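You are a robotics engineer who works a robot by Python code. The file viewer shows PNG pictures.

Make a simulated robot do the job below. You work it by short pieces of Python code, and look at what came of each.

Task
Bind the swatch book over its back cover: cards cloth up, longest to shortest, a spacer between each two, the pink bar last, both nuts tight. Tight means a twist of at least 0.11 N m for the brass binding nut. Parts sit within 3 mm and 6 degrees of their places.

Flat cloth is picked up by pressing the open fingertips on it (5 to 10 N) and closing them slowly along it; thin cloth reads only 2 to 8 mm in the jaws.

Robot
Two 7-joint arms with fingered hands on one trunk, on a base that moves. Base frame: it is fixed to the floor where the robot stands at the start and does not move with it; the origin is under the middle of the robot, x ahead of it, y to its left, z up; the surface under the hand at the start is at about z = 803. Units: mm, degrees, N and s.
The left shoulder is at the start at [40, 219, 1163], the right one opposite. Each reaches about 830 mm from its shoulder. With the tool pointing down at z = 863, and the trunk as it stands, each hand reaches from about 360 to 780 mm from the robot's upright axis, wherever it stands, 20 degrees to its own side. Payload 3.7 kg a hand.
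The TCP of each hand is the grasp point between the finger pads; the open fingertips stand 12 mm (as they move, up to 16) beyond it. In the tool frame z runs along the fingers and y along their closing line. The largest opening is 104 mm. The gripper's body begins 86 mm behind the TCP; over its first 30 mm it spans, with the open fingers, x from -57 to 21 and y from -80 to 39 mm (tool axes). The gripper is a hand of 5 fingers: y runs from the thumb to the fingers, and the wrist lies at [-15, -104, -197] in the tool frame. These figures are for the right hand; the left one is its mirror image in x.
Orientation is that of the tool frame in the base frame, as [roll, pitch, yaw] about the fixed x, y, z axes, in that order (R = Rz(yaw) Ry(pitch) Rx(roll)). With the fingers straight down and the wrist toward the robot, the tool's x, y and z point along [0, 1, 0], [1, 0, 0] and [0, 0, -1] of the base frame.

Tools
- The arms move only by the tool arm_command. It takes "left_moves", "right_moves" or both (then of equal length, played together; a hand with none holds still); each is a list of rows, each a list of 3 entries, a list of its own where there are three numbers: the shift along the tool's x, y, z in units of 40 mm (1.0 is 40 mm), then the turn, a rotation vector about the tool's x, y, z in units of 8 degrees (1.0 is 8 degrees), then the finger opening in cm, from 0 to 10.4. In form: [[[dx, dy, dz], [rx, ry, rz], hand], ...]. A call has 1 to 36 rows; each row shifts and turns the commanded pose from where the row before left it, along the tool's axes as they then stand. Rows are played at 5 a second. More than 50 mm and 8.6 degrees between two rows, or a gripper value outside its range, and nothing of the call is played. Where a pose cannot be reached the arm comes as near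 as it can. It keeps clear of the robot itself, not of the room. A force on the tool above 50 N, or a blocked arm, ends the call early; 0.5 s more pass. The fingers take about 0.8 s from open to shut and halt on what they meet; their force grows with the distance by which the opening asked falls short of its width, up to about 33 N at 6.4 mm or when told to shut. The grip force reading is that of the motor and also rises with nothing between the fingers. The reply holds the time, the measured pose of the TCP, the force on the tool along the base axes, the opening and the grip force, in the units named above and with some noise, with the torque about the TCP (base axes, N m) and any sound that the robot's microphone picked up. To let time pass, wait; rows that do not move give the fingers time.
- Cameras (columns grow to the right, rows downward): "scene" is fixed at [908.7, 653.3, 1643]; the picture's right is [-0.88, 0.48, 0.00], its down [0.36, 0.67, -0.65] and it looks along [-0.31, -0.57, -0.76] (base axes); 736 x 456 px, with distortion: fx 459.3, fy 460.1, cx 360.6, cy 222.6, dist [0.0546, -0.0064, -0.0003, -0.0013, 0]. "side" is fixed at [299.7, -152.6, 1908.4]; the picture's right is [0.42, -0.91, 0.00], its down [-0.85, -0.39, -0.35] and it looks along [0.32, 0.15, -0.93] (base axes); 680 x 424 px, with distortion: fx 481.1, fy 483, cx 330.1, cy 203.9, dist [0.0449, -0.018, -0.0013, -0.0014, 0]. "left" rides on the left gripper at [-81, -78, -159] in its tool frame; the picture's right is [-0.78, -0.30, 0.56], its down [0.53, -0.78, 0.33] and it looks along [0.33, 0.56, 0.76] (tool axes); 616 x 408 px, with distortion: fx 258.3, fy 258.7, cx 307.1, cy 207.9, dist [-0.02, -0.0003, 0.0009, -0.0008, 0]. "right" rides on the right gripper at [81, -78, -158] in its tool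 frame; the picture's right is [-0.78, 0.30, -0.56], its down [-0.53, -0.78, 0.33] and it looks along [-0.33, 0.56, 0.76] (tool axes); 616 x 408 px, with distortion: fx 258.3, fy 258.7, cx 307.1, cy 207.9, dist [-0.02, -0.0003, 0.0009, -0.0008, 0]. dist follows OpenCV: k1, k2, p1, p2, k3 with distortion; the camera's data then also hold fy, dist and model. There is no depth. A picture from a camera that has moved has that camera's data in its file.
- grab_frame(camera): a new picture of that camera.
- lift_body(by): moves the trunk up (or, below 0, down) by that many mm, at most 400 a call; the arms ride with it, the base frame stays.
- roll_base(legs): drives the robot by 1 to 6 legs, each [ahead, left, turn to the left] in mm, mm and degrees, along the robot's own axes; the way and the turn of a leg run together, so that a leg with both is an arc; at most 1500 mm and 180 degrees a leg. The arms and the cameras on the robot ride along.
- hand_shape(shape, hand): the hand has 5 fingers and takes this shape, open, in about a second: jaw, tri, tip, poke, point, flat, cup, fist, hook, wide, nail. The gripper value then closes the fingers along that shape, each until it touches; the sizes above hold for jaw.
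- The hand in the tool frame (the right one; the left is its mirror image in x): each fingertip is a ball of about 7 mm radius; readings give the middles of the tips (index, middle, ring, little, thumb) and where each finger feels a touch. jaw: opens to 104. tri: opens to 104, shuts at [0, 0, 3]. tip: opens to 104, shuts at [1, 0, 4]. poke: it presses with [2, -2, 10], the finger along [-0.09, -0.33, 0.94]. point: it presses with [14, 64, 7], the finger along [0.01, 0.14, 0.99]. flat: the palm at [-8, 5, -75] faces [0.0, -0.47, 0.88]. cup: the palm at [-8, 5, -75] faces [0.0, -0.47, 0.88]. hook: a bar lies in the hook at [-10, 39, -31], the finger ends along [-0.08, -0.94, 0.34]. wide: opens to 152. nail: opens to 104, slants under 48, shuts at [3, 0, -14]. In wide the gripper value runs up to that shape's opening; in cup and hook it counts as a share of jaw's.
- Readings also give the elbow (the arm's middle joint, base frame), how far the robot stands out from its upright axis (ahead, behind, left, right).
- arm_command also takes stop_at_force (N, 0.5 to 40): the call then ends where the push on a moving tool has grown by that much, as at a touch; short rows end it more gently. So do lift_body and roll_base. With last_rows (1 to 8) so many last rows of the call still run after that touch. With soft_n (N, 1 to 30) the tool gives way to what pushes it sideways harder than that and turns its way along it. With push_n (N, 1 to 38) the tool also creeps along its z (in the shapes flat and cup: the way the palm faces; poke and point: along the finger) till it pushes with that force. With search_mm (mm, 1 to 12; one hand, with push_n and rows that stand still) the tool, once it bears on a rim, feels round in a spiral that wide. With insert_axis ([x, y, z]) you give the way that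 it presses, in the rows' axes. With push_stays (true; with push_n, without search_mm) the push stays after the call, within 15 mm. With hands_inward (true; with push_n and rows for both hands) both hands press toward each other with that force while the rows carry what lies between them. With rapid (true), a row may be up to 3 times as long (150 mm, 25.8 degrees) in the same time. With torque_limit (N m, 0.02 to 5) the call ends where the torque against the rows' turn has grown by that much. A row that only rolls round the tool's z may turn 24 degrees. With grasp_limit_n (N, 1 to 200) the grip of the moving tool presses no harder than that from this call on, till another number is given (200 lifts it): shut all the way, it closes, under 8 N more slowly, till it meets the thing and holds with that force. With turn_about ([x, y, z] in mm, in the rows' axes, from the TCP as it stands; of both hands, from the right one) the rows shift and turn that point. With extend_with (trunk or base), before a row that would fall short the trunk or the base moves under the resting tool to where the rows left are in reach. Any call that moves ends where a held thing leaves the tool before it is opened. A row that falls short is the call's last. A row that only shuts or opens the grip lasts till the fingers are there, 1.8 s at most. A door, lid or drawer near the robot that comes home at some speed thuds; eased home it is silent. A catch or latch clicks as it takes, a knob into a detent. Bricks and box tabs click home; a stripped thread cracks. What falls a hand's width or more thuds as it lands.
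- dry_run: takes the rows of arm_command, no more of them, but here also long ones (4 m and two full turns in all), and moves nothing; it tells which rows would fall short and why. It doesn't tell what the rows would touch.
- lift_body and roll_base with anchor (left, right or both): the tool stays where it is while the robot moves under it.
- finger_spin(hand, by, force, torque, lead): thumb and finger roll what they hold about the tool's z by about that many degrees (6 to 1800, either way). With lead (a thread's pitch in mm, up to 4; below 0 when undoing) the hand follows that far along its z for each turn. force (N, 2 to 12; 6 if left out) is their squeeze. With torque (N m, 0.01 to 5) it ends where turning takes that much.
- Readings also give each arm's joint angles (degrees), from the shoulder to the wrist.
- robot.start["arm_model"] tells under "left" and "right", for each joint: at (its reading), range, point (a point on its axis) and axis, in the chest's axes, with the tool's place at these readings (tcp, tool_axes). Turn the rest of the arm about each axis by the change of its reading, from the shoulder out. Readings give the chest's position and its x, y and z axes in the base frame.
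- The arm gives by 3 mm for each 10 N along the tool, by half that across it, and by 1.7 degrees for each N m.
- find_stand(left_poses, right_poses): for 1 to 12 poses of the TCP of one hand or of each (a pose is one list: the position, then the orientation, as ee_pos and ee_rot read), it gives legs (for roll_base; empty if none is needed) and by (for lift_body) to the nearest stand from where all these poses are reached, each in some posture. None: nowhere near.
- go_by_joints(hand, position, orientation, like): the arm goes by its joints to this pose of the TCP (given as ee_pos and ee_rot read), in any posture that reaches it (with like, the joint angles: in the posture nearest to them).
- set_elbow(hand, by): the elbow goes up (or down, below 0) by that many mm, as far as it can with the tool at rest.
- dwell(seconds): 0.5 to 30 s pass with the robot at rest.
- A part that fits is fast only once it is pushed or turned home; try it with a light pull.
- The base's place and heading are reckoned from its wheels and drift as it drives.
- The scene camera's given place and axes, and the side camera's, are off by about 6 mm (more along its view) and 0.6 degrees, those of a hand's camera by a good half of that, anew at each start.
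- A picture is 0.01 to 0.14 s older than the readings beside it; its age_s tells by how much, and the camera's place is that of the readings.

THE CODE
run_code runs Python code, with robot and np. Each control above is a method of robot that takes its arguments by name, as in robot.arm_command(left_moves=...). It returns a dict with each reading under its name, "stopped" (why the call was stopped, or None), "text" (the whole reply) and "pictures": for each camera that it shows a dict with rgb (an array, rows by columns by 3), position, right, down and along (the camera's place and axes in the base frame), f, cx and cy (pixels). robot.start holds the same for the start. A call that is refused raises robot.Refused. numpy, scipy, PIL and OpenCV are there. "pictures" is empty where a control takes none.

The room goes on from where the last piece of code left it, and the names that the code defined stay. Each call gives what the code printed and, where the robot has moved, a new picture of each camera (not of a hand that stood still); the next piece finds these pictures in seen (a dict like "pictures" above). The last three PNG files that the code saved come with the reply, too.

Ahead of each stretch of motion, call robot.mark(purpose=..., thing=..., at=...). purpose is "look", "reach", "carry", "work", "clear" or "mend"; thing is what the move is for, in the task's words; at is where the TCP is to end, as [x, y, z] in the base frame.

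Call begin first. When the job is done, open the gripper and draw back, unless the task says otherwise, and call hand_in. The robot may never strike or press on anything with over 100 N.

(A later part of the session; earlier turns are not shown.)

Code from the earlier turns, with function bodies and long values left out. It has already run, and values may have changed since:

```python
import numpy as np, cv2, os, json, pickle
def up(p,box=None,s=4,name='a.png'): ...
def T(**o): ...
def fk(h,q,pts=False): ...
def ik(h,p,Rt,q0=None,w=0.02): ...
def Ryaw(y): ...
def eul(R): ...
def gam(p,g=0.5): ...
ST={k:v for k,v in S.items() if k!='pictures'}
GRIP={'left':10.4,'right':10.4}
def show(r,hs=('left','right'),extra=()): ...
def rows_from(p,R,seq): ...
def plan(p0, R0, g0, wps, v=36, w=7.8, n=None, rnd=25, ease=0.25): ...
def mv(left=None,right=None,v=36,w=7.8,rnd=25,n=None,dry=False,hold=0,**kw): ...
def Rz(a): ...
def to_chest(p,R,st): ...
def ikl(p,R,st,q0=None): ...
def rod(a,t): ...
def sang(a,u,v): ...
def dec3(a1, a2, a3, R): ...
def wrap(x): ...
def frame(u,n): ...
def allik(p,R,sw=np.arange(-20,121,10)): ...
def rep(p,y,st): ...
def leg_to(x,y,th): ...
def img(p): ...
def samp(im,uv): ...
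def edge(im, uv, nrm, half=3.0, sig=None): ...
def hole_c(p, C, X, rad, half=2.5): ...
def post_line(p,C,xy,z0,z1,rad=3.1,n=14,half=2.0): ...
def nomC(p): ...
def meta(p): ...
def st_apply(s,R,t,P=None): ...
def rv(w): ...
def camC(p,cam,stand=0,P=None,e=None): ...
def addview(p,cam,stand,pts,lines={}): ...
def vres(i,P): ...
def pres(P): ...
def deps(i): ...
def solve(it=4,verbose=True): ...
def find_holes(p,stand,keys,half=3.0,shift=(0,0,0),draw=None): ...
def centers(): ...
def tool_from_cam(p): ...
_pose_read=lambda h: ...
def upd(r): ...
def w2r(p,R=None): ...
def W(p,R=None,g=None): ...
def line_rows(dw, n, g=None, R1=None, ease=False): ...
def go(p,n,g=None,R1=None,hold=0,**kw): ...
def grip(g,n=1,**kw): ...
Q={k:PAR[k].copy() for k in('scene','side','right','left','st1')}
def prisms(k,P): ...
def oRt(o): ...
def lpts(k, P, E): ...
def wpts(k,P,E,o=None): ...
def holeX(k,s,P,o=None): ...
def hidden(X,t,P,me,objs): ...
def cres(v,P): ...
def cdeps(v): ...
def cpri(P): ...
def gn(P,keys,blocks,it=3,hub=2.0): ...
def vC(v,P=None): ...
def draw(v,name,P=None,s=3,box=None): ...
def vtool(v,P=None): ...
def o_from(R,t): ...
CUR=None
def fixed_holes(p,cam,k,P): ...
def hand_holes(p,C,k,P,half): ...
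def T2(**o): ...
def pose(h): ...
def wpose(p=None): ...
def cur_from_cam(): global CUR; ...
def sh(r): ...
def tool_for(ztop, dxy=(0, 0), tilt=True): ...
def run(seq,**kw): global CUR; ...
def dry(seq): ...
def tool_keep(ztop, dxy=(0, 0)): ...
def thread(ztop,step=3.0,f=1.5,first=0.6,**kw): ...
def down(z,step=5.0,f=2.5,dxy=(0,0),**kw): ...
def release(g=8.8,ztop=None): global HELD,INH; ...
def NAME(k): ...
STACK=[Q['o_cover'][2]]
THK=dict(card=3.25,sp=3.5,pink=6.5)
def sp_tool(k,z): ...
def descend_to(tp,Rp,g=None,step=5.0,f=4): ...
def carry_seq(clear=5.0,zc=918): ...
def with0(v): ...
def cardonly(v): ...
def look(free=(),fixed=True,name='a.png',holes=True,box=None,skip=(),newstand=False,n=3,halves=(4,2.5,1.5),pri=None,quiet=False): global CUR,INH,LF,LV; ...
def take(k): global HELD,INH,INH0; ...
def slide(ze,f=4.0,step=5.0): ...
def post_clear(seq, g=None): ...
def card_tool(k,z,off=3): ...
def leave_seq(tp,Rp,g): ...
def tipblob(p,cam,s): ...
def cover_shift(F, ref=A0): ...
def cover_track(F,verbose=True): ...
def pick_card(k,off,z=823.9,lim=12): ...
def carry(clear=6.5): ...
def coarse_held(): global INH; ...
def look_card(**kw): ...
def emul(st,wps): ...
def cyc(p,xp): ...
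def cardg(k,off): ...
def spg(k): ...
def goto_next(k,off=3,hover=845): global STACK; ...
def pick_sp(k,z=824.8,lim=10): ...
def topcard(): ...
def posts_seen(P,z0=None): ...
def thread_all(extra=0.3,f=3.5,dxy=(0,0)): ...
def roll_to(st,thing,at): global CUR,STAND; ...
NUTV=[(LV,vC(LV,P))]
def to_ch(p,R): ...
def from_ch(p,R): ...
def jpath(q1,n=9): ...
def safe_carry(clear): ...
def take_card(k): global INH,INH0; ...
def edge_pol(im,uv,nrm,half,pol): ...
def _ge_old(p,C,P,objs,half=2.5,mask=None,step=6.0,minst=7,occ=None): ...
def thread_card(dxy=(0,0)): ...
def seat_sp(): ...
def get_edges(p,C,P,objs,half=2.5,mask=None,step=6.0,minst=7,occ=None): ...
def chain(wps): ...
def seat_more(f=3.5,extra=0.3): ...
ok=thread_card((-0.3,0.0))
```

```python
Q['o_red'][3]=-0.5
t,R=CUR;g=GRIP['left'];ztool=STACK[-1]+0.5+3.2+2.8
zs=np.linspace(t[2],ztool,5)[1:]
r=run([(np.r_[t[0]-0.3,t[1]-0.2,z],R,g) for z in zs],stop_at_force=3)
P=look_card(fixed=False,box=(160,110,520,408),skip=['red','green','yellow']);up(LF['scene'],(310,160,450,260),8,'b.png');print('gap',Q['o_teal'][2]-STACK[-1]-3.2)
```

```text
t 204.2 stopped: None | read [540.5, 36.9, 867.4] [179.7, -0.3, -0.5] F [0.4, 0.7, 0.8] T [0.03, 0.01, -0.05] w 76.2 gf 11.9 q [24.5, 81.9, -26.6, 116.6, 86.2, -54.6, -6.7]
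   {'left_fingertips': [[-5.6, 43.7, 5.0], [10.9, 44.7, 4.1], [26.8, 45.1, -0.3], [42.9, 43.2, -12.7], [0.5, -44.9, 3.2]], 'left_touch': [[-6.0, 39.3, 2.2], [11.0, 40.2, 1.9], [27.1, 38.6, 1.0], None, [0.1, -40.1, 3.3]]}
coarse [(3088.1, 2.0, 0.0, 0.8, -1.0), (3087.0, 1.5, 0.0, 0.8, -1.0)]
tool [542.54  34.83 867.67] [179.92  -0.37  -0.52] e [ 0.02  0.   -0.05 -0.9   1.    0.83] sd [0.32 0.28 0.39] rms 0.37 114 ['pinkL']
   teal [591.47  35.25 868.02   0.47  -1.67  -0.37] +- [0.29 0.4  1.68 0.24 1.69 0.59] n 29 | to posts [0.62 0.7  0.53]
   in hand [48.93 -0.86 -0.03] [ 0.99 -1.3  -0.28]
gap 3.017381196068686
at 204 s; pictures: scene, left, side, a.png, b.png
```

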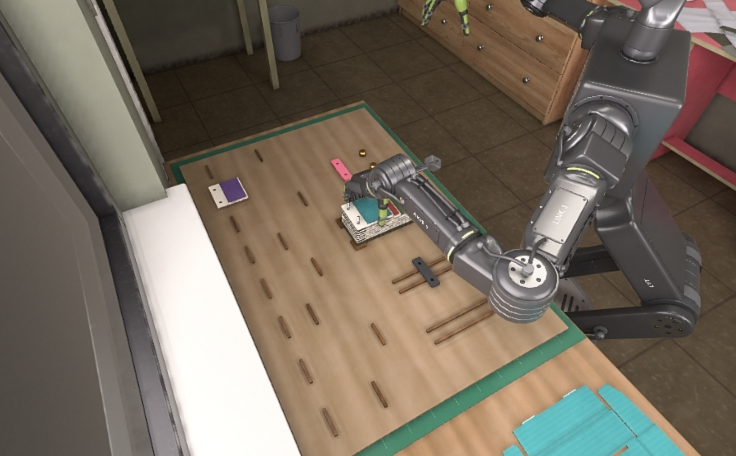

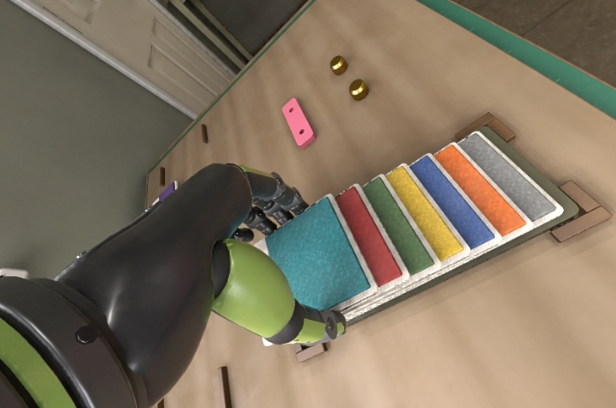

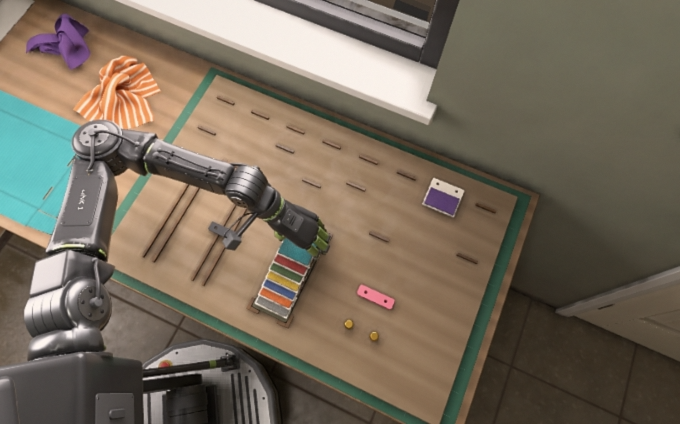

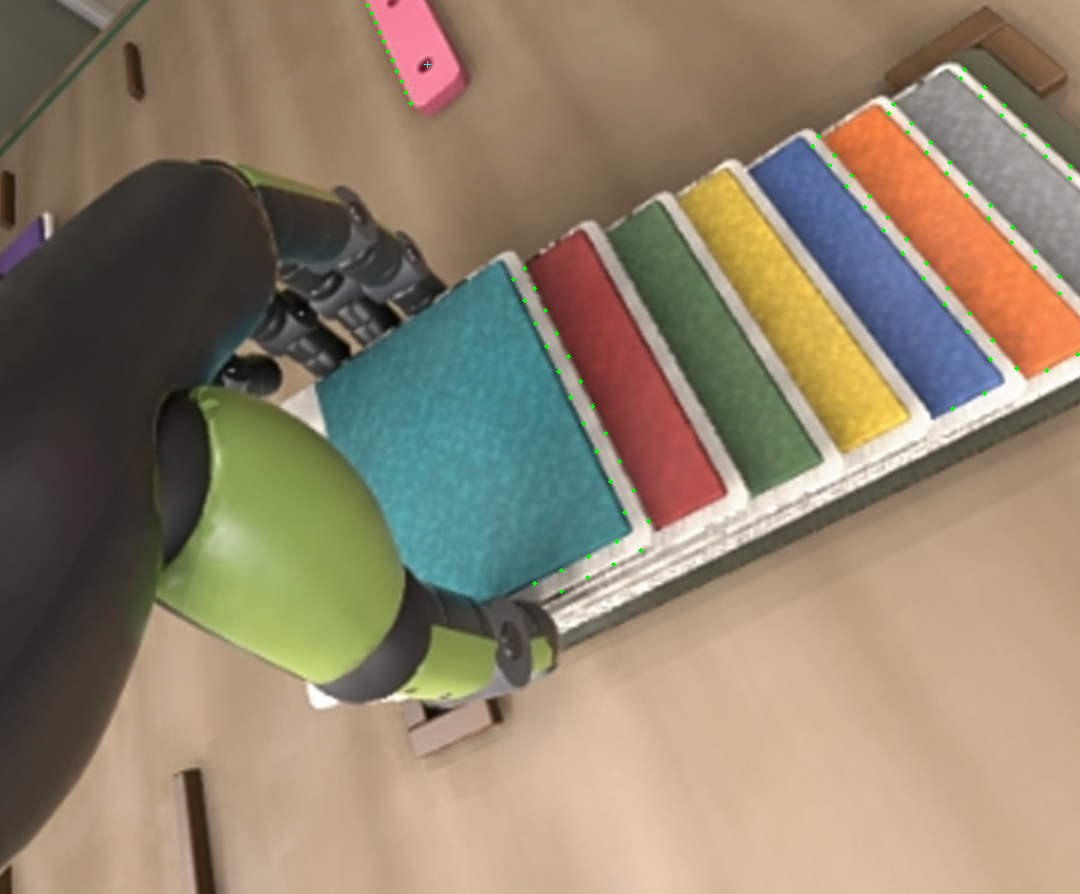

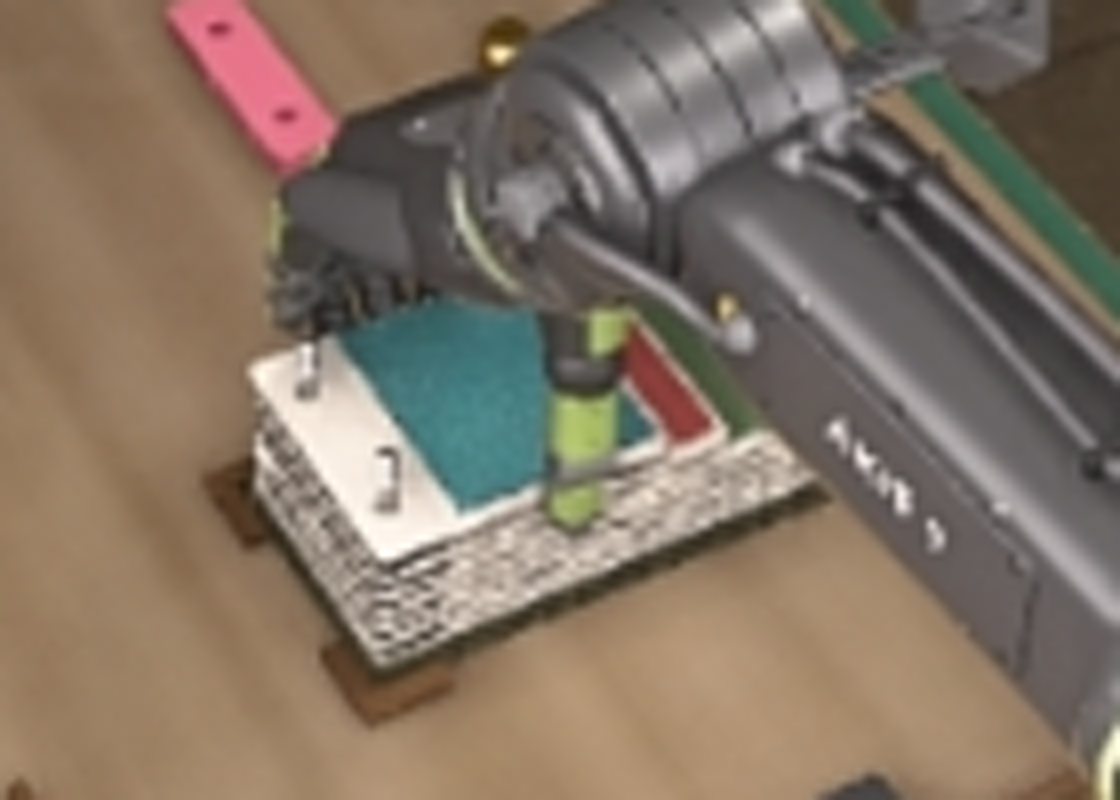

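```python
if goto_next('i0'):
    P=look(free=['i0'],skip=['red','green','yellow','teal']); up(LF['scene'],(310,160,450,260),8,'b.png')
```

```text
post clearance 16.7 every row is in reach
expected top 865.0 seen 868.02
t 205.3 stopped: None | read [540.7, 36.9, 867.0] [179.8, -0.3, -0.4] F [0.7, -0.4, -1.1] T [0.0, -0.02, 0.04] w 89.5 gf 0.1 q [24.4, 82.0, -26.6, 116.7, 86.1, -54.4, -6.6]
   {'left_mean force': [-0.35, 0.04, 0.2], 'left_fingertips': [[-6.8, 52.7, 3.4], [10.8, 51.4, 4.5], [27.5, 51.8, 1.0], [41.8, 48.6, -14.9], [-0.8, -51.7, 2.8]]}
t 208.3 stopped: None | read [508.4, 217.8, 843.2] [-179.9, 0.2, -0.2] F [-0.6, -1.0, 0.0] T [0.01, 0.04, 0.01] w 89.8 gf 0.1 q [46.5, 121.9, -78.9, 129.2, 127.3, -26.0, -54.9]
   {'left_fingertips': [[-6.8, 52.7, 3.4], [10.8, 51.4, 4.5], [27.5, 51.8, 1.0], [41.8, 48.6, -14.9], [-0.1, -51.8, 3.3]]}
tool [508.32 216.28 843.61] [-179.93    0.16   -0.13] e [ 0.1   0.02  0.12 -1.26 -1.15  1.33] sd [0.32 0.36 0.45] rms 0.59 214 []
   i0 [509.98 214.76 824.01   0.12  -0.    -0.02] +- [0.31 0.28 0.15 0.23 0.1  0.1 ] n 36 | to posts [-80.87 180.21   0.18]
at 208 s; pictures: scene, left, side, a.png, b.png
```

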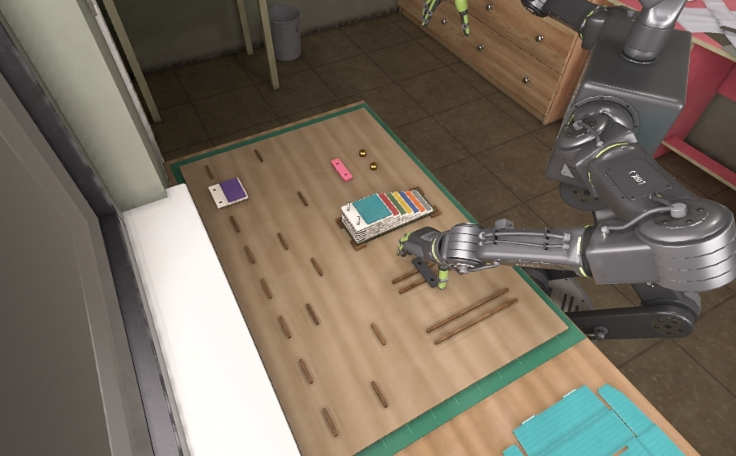

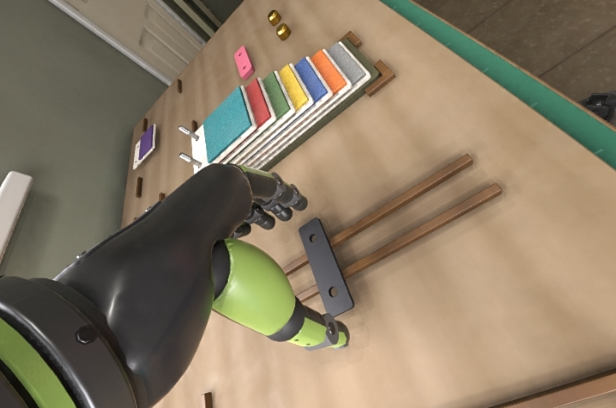

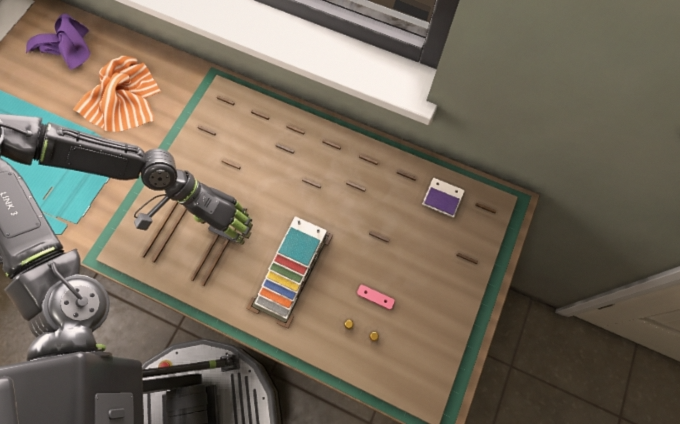

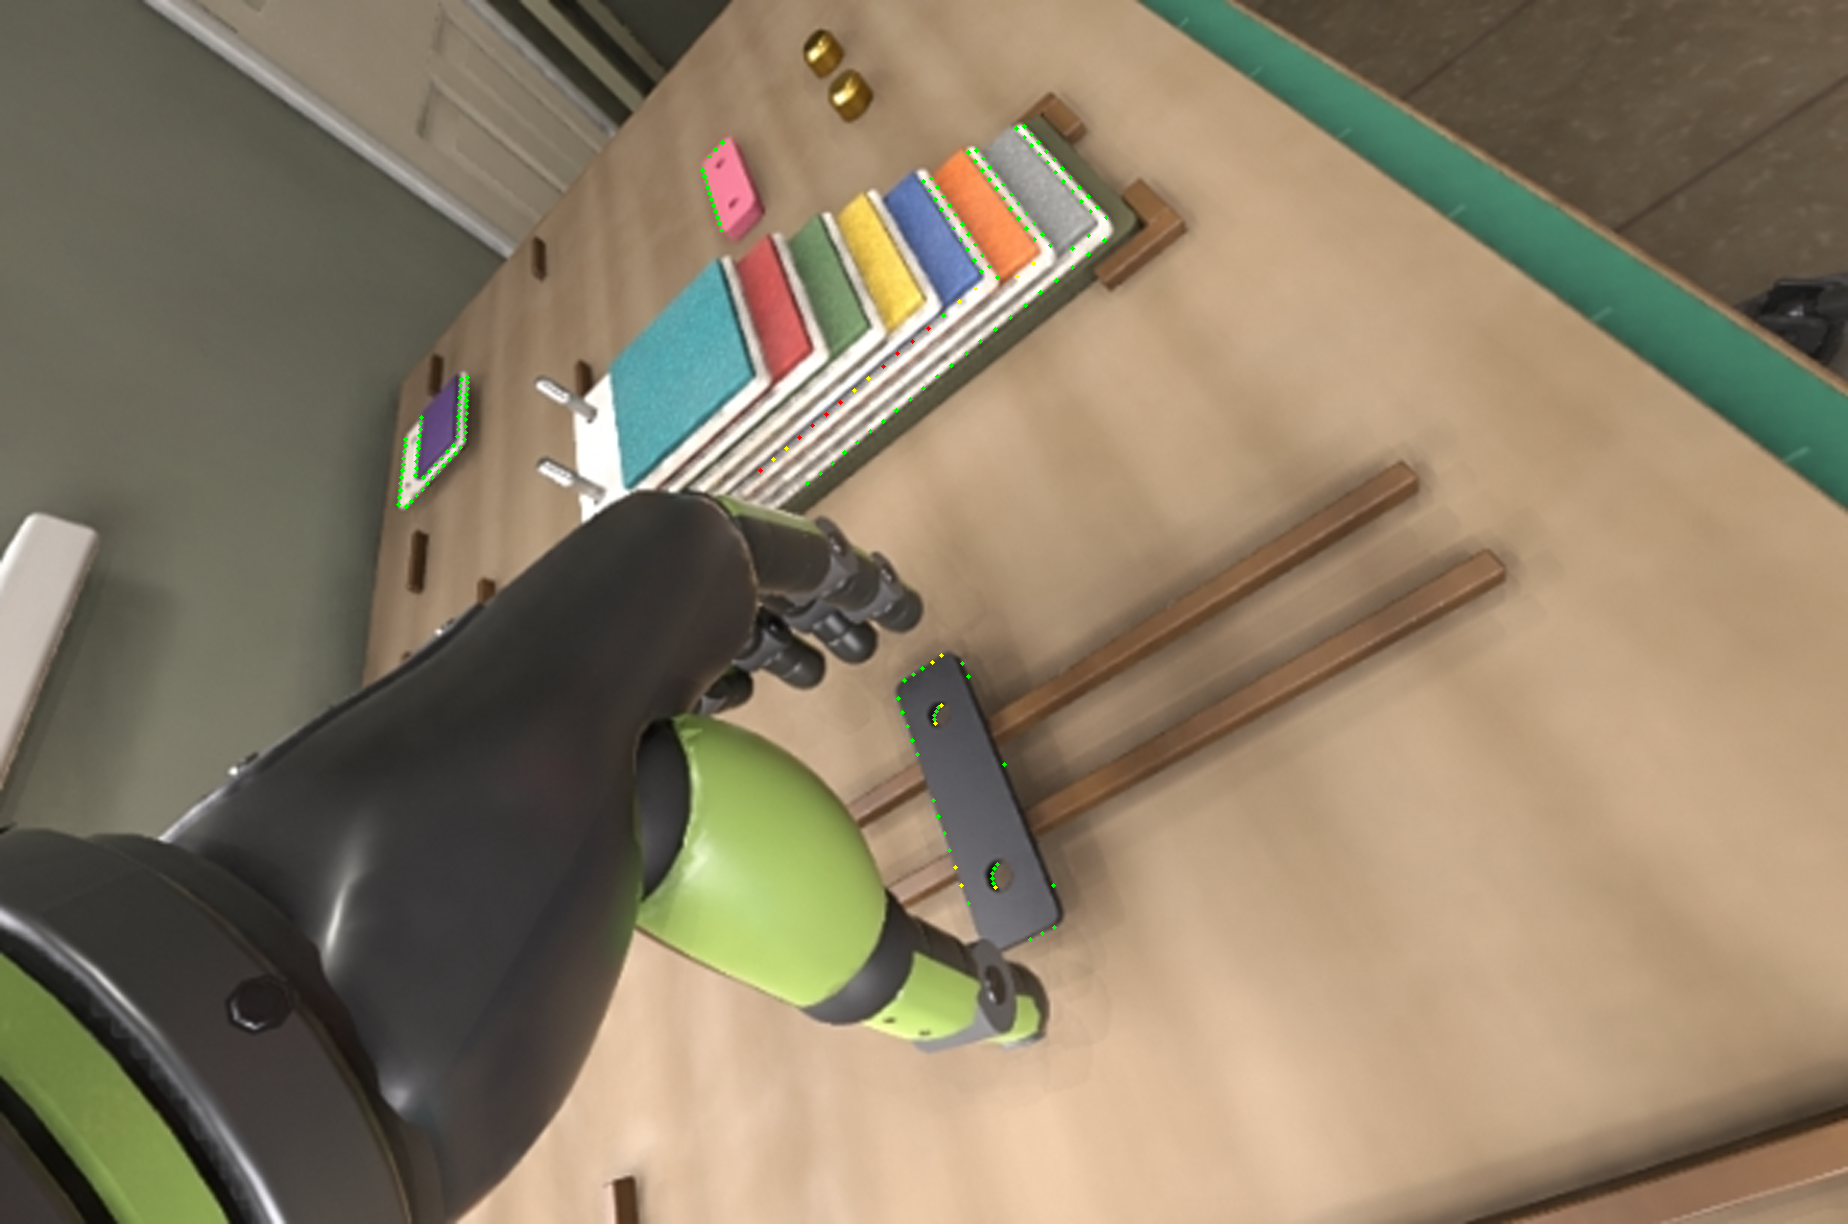

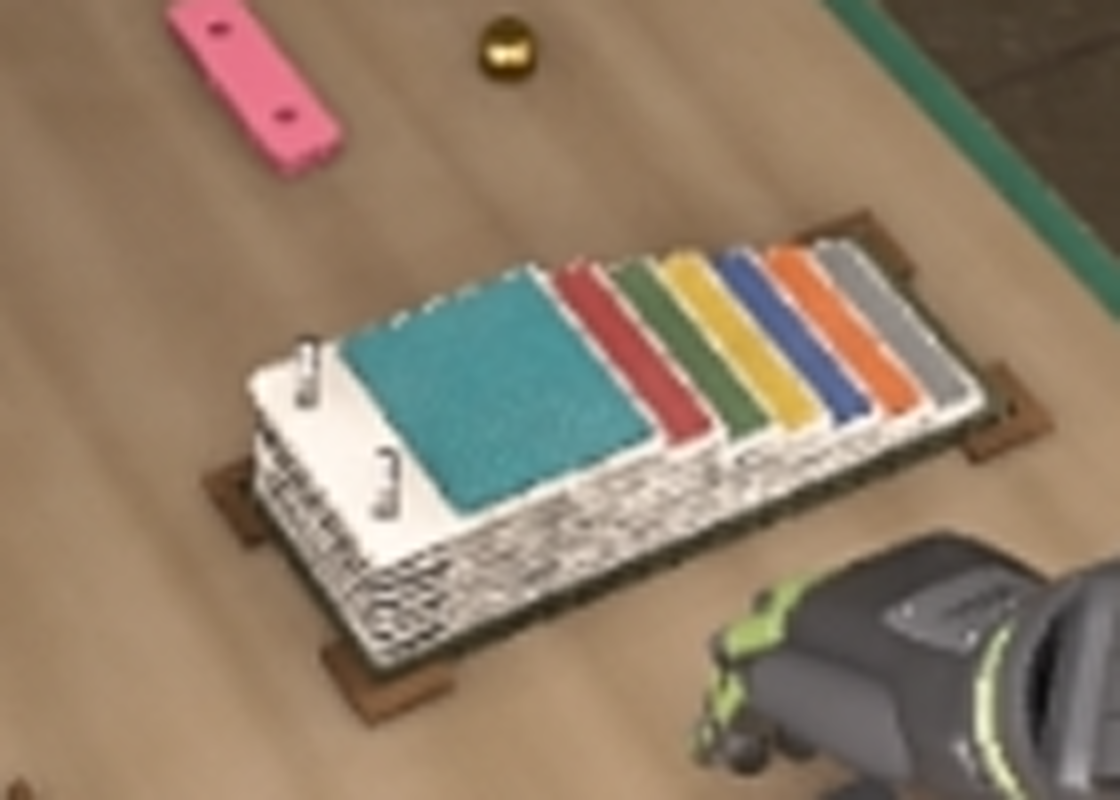

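```python
NUTV.append((LV,vC(LV,P)))
if pick_sp('i0') and safe_carry(5):
    P=look(free=['teal','red','green','yellow'],box=(160,110,560,408)); posts_seen(P,870); NUTV.append((LV,vC(LV,P)))
```

```text
t 209.6 stopped: None | read [507.1, 217.5, 825.8] [179.8, 0.2, 0.3] F [0.5, 0.5, 0.4] T [0.01, -0.04, -0.01] w 89.8 gf 0.0 q [45.2, 119.6, -81.2, 128.6, 125.5, -22.5, -54.6]
   {'left_fingertips': [[-6.8, 52.7, 3.4], [10.8, 51.4, 4.5], [27.5, 51.8, 1.0], [41.8, 48.6, -14.9], [-0.1, -51.8, 3.3]]}
tool [508.02 213.69 824.59] [179.9    0.27   0.32] e [-0.09  0.12  0.09 -0.08 -1.58  0.13] sd [0.21 0.18 0.2 ] rms 0.79 352 []
t 210.9 stopped: None | read [506.3, 218.1, 825.8] [179.8, 0.2, 0.3] F [0.7, -0.3, 0.1] T [-0.01, 0.0, 0.02] w 76.7 gf 9.4 q [45.1, 119.6, -81.1, 128.7, 125.4, -22.4, -54.5]
   {'left_mean force': [-0.24, -0.12, 0.05], 'left_fingertips': [[-5.9, 45.8, 4.2], [10.7, 45.9, 4.6], [28.2, 41.0, 1.3], [42.5, 43.3, -12.2], [0.6, -45.5, 3.4]], 'left_touch': [[-6.3, 40.8, 4.7], [11.5, 41.1, 3.8], None, None, [-0.6, -39.4, 2.8]]}
tool [507.33 213.66 824.49] [179.88   0.28   0.33] e [-0.08  0.02  0.07 -0.56 -1.58  0.53] sd [0.24 0.21 0.22] rms 0.79 345 []
   i0 [509.97 213.52 824.04   0.34  -0.    -0.05] +- [0.22 0.24 0.2  0.32 0.3  0.19] n 20 | to posts [-80.88 178.97   0.39]
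in hand [2.64 0.16 0.44]
every row is in reach
t 214.3 stopped: None | read [588.0, 39.2, 900.3] [180.0, 0.0, -0.2] F [0.7, -0.3, 0.7] T [-0.02, 0.02, -0.02] w 76.6 gf 10.0 q [28.2, 77.7, -20.6, 107.2, 90.8, -64.9, -14.9]
   {'left_fingertips': [[-4.7, 44.6, 3.5], [10.7, 45.9, 4.6], [28.2, 41.0, 1.3], [42.5, 43.3, -12.2], [0.6, -45.5, 3.4]], 'left_touch': [[-6.2, 41.6, 3.9], [11.0, 40.9, 3.3], None, None, [0.1, -38.9, 3.3]]}
tool [587.49  36.18 899.97] [-179.85    0.1    -0.32] e [-0.    0.18 -0.03 -0.72 -0.88  1.21] sd [0.41 0.33 0.41] rms 0.5 248 ['pinkL']
   teal [591.03  34.8  866.77   0.01  -0.    -0.  ] +- [0.15 0.21 0.54 0.14 0.05 0.05] n 40 | to posts [0.18 0.25 0.07]
   red [590.14  34.66 859.64  -0.39   0.     0.  ] +- [0.19 0.36 1.6  0.16 0.05 0.05] n 23 | to posts [-0.71  0.11 -0.33]
   green [590.17  35.17 851.83  -0.61   0.     0.  ] +- [0.27 0.36 1.48 0.15 0.05 0.05] n 23 | to posts [-0.68  0.62 -0.56]
   yellow [590.98  35.03 844.94  -0.14  -0.     0.  ] +- [0.34 0.36 1.3  0.14 0.05 0.05] n 23 | to posts [ 0.13  0.48 -0.08]
   i0 [590.37  35.17 899.51  -0.49   1.16   0.53] +- [0.24 0.25 0.51 0.25 0.67 0.31] n 55 | to posts [-0.48  0.62 -0.43]
   in hand [2.88 1.   0.45] [-0.17  1.06  0.39]
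post L [-0.22 -0.36] 5.82 [0.6  0.56]
post R [-0.4  -0.34] 4.89 [0.85 0.74]
at 214 s; pictures: scene, left, side, a.png
```

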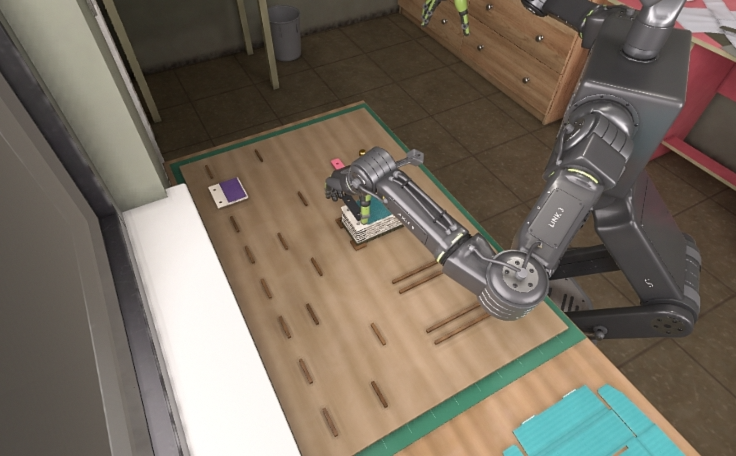

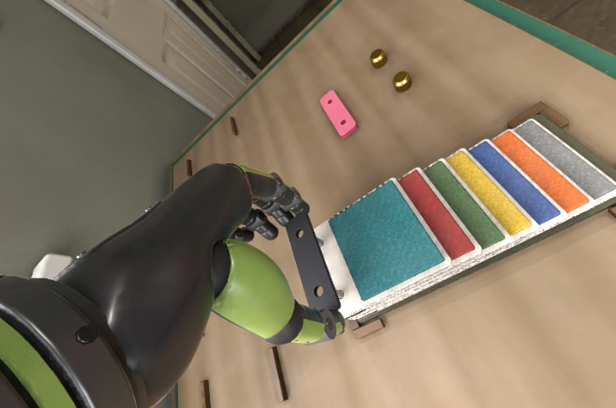

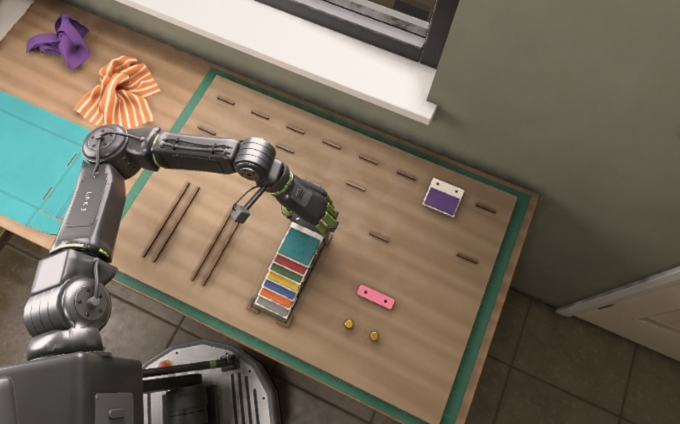

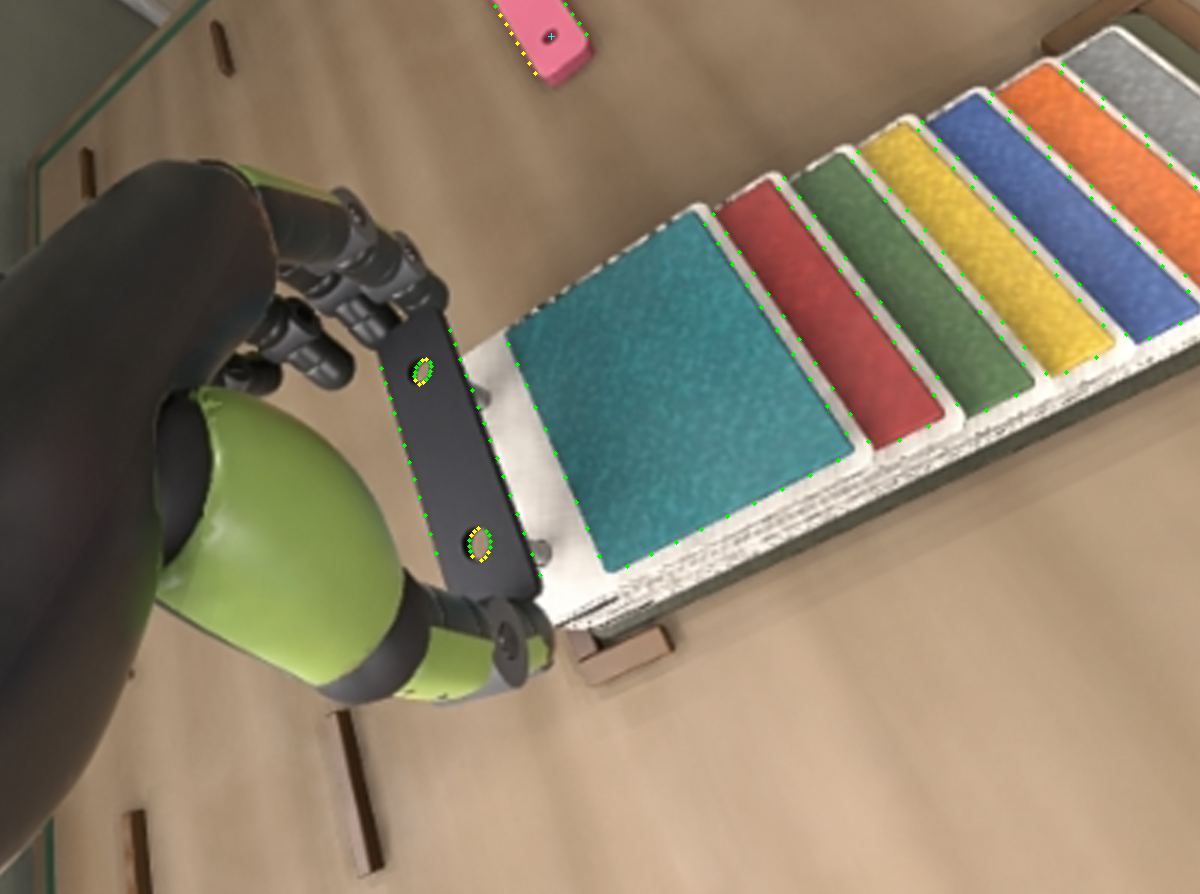

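```python
STACK[-1]=866.4; THK['sp']=3.7
r=thread_all(extra=-0.3)
P=look(box=(160,110,520,408));print('gap',Q['o_i0'][2]-STACK[-1]-THK['sp'])
```

```text
t 216.6 stopped: None | read [587.0, 38.0, 870.2] [-179.9, 0.1, 0.2] F [0.2, 1.0, 0.6] T [0.03, 0.0, 0.02] w 79.2 gf 10.4 q [24.6, 77.1, -21.8, 106.8, 88.9, -60.7, -15.3]
   {'left_fingertips': [[-7.4, 44.9, 4.8], [10.7, 45.9, 4.6], [28.2, 41.0, 1.3], [42.5, 43.3, -12.2], [-0.2, -45.2, 3.9]], 'left_touch': [[-6.8, 41.1, 4.3], [9.5, 41.9, 4.0], None, None, [-0.2, -38.8, 4.4]]}
tool [588.08  34.98 870.85] [-179.84    0.23    0.25] e [-0.01  0.16 -0.   -0.94  0.38  2.29] sd [0.16 0.16 0.18] rms 0.46 209 ['pinkL']
   i0 [590.36  34.83 870.39  -0.28  -0.01   0.22] +- [0.19 2.   0.39 0.3  0.78 0.35] n 24 | to posts [-0.49  0.28 -0.22]
   in hand [2.28 0.16 0.45] [-0.53 -0.24  0.06]
gap 0.2879438246927064
at 217 s; pictures: scene, left, side, a.png
```

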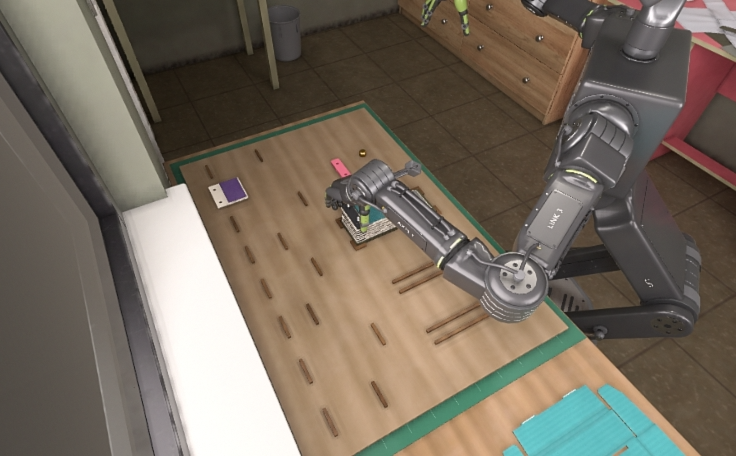

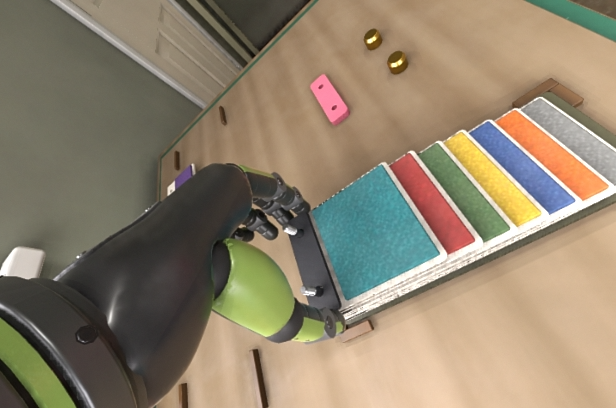

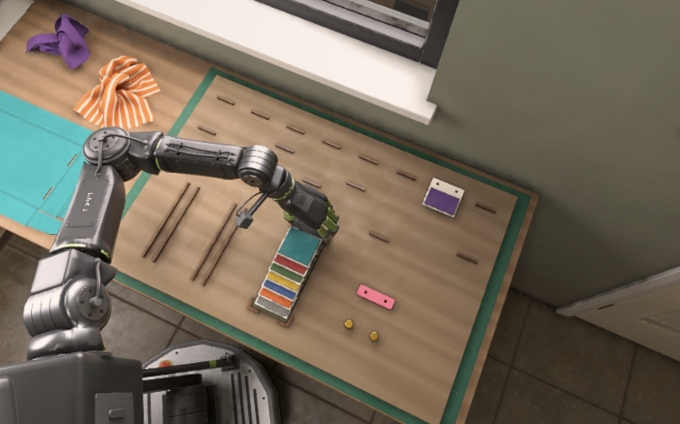

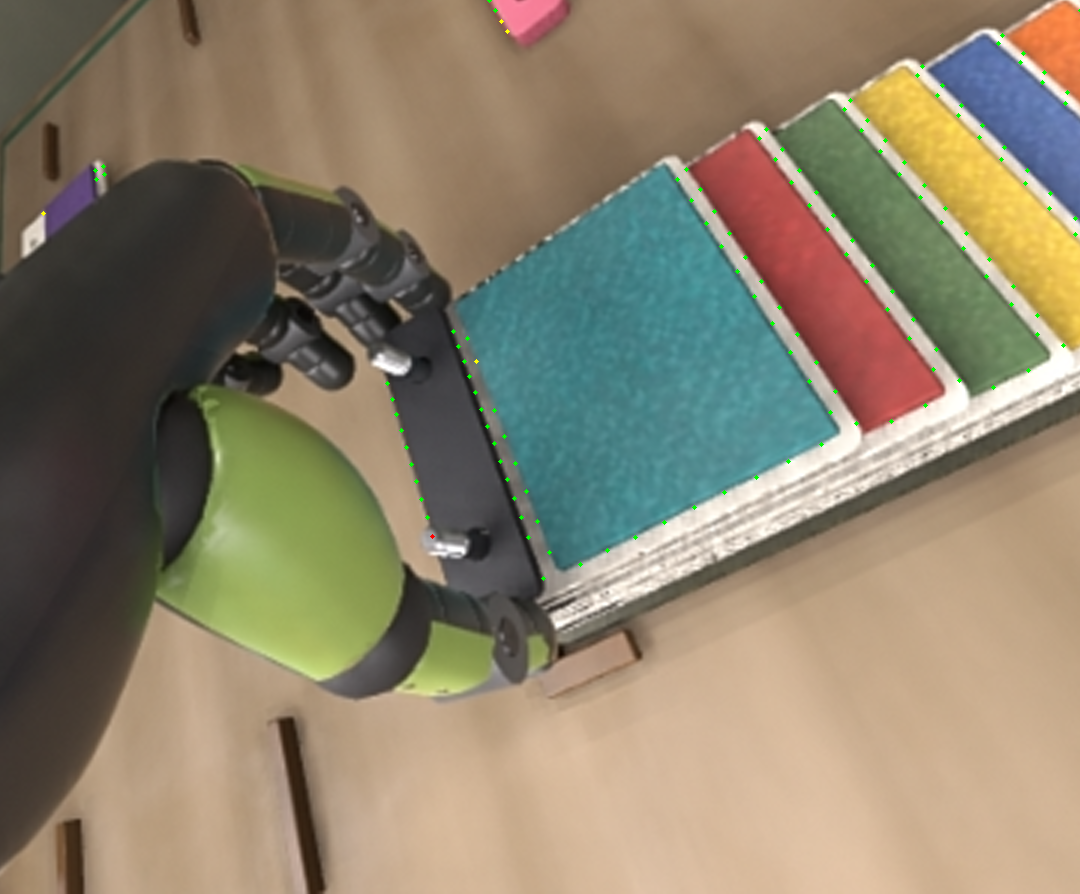

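```python
print(ST['robot x, y, heading'], ST['left_joint angles'], ST.get('right_ee_pos'))
for off in (6,10):
  c=card_tool('purple',824,off)[0];cx=590.85-(Q['o_purple'][0]-c[0]);pk=sp_tool('pink',822)[0]
  for st in [(28,-20,-55,-60),(28,-40,-55,-60),(28,-60,-55,-60),(28,-85,-55,-60),(28,-40,-65,-60),(28,-60,-65,-60),(28,0,-70,-60)]:
    w=[([588,35+st[1]-191,915],0),(c+[0,0,30],0),(c,0),(c+[0,0,60],0),([cx,35,915],0),([cx,35,875],0),([cx,35,915],0),(pk+[0,0,60],0),(pk,0),(pk+[0,0,60],0),([588,35,915],0),([588,35,882],0),([588,35,915],0),([440,-135,880],0),([440,-135,825],0),([440,-135,900],0),([591,58,915],0),([591,58,890],0)]
    print(off,st,emul(st,w)[:260])
```

```text
[28.0, 191.2, -55.4] [24.6, 77.1, -21.8, 106.8, 88.9, -60.7, -15.3] [126.8, -302.5, 1043.3]
6 (28, -20, -55, -60) left hand would fall short: row 2, 3, 4 (row 2: the arm is stretched; short by 6.0 mm and 0.0 degrees; another posture of the arm reaches the last pose; with extend_with the robot looks for a place from which the rows are in reach)
6 (28, -40, -55, -60) every row is in reach
6 (28, -60, -55, -60) every row is in reach
6 (28, -85, -55, -60) every row is in reach
6 (28, -40, -65, -60) left hand would fall short: row 14, 15, 16 (row 14: joint 4 at its end (1 is at the shoulder); short by 24.0 mm and 0.0 degrees; another posture of the arm reaches the last pose; with extend_with the robot looks for a place from which the rows are in reach)
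6 (28, -60, -65, -60) left hand would fall short: row 14, 15, 16 (row 14: joint 4 at its end (1 is at the shoulder); short by 30.0 mm and 0.0 degrees; another posture of the arm reaches the last pose; with extend_with the robot looks for a place from which the rows are in reach)
6 (28, 0, -70, -60) left hand would fall short: row 14, 15, 16 (row 14: joint 4 at its end (1 is at the shoulder); short by 24.0 mm and 0.0 degrees; another posture of the arm reaches the last pose; with extend_with the robot looks for a place from which the rows are in reach)
10 (28, -20, -55, -60) left hand would fall short: row 3 (row 3: the arm is stretched; short by 30.0 mm and 0.0 degrees; another posture of the arm reaches the last pose; with extend_with the robot looks for a place from which the rows are in reach)
10 (28, -40, -55, -60) every row is in reach
10 (28, -60, -55, -60) every row is in reach
10 (28, -85, -55, -60) every row is in reach
10 (28, -40, -65, -60) left hand would fall short: row 14, 15, 16 (row 14: joint 4 at its end (1 is at the shoulder); short by 24.0 mm and 0.0 degrees; another posture of the arm reaches the last pose; with extend_with the robot looks for a place from which the rows are in reach)
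10 (28, -60, -65, -60) left hand would fall short: row 14, 15, 16 (row 14: joint 4 at its end (1 is at the shoulder); short by 30.0 mm and 0.0 degrees; another posture of the arm reaches the last pose; with extend_with the robot looks for a place from which the rows are in reach)
10 (28, 0, -70, -60) left hand would fall short: row 14, 15, 16 (row 14: joint 4 at its end (1 is at the shoulder); short by 24.0 mm and 0.0 degrees; another posture of the arm reaches the last pose; with extend_with the robot looks for a place from which the rows are in reach)
at 217 s; pictures: scene, side
```

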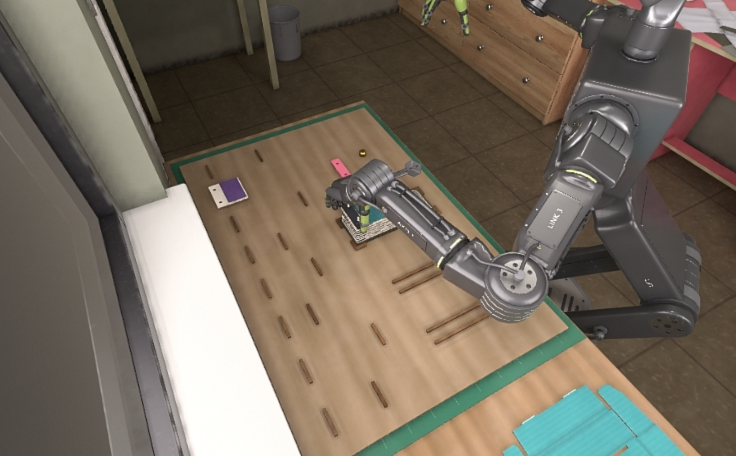

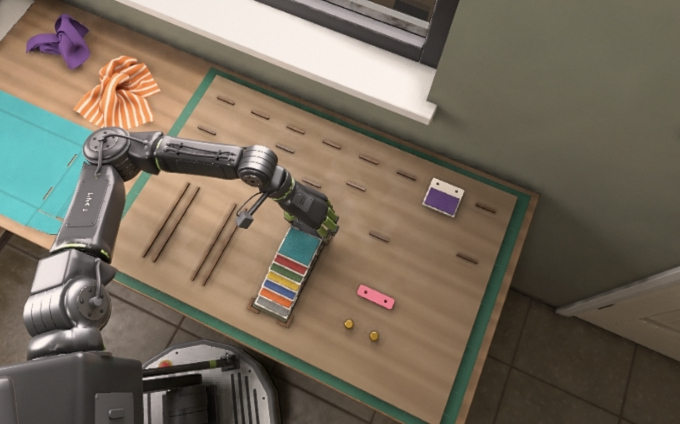

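```python
st=(28,-60,-55.4)
tp,Rp=card_tool('purple',862,8); dy=ST['robot x, y, heading'][1]-st[1]
pre=tp+[-8,dy,0]
seq=leave_seq(pre,Rp,8.55); seq=[(p,R,8.9 if i<3 else 8.55) for i,(p,R,_) in enumerate(seq)]
pc=post_clear(seq);txt=robot.dry_run(left_moves=rows_from(*CUR,seq))['text'].split('left fingertips')[0].strip();print(pre,pc,txt)
if pc>4 and txt.startswith('every'):
    release(8.9)
    robot.mark(purpose='reach',thing=NAME('purple'),at=[float(x) for x in card_tool('purple',824,8)[0]]);run(seq)
    roll_to(st,NAME('purple'),card_tool('purple',824,8)[0])
    P=look(newstand=True,halves=(7,5,3,1.5),holes=False)
```

```text
[792.16094237  31.11354178 862.        ] 15.6 every row is in reach
t 217.9 stopped: None | read [586.9, 38.0, 870.4] [-179.9, 0.0, 0.2] F [-0.1, -0.1, 1.0] T [-0.03, 0.01, -0.01] w 91.0 gf 0.2 q [24.6, 77.1, -21.7, 106.8, 88.9, -60.6, -15.3]
   {'left_mean force': [-0.11, 0.17, -0.15], 'left_fingertips': [[-6.5, 50.8, 4.6], [10.4, 50.9, 3.5], [27.7, 52.3, 0.4], [43.2, 51.5, -16.2], [0.1, -52.1, 2.8]]}
t 220.2 stopped: None | read [792.2, 33.4, 862.6] [179.9, -0.4, 0.0] F [-0.4, 0.5, -0.3] T [-0.01, -0.02, -0.02] w 84.7 gf 0.1 q [63.8, 51.4, -28.5, 37.4, 80.1, -80.5, -61.6]
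   {'left_fingertips': [[-5.8, 50.2, 3.8], [11.5, 50.0, 4.3], [28.9, 50.8, 0.4], [43.1, 49.5, -14.9], [0.3, -51.4, 3.1]]}
leg [ 206.8 -142.6    0. ] None [31.9, -61.0, -54.9] [34.6, -59.0, 1102.9]
stand [-0.6  -7.87  0.1 ]
tool [ 793.84 -222.43  862.  ] [179.97  -0.46   0.3 ] e [ 0.02  0.03  0.    0.    0.   -0.71] sd [0.8 0.8 0.6] rms 0.31 37 []
at 223 s; pictures: scene, right, left, side, a.png
```

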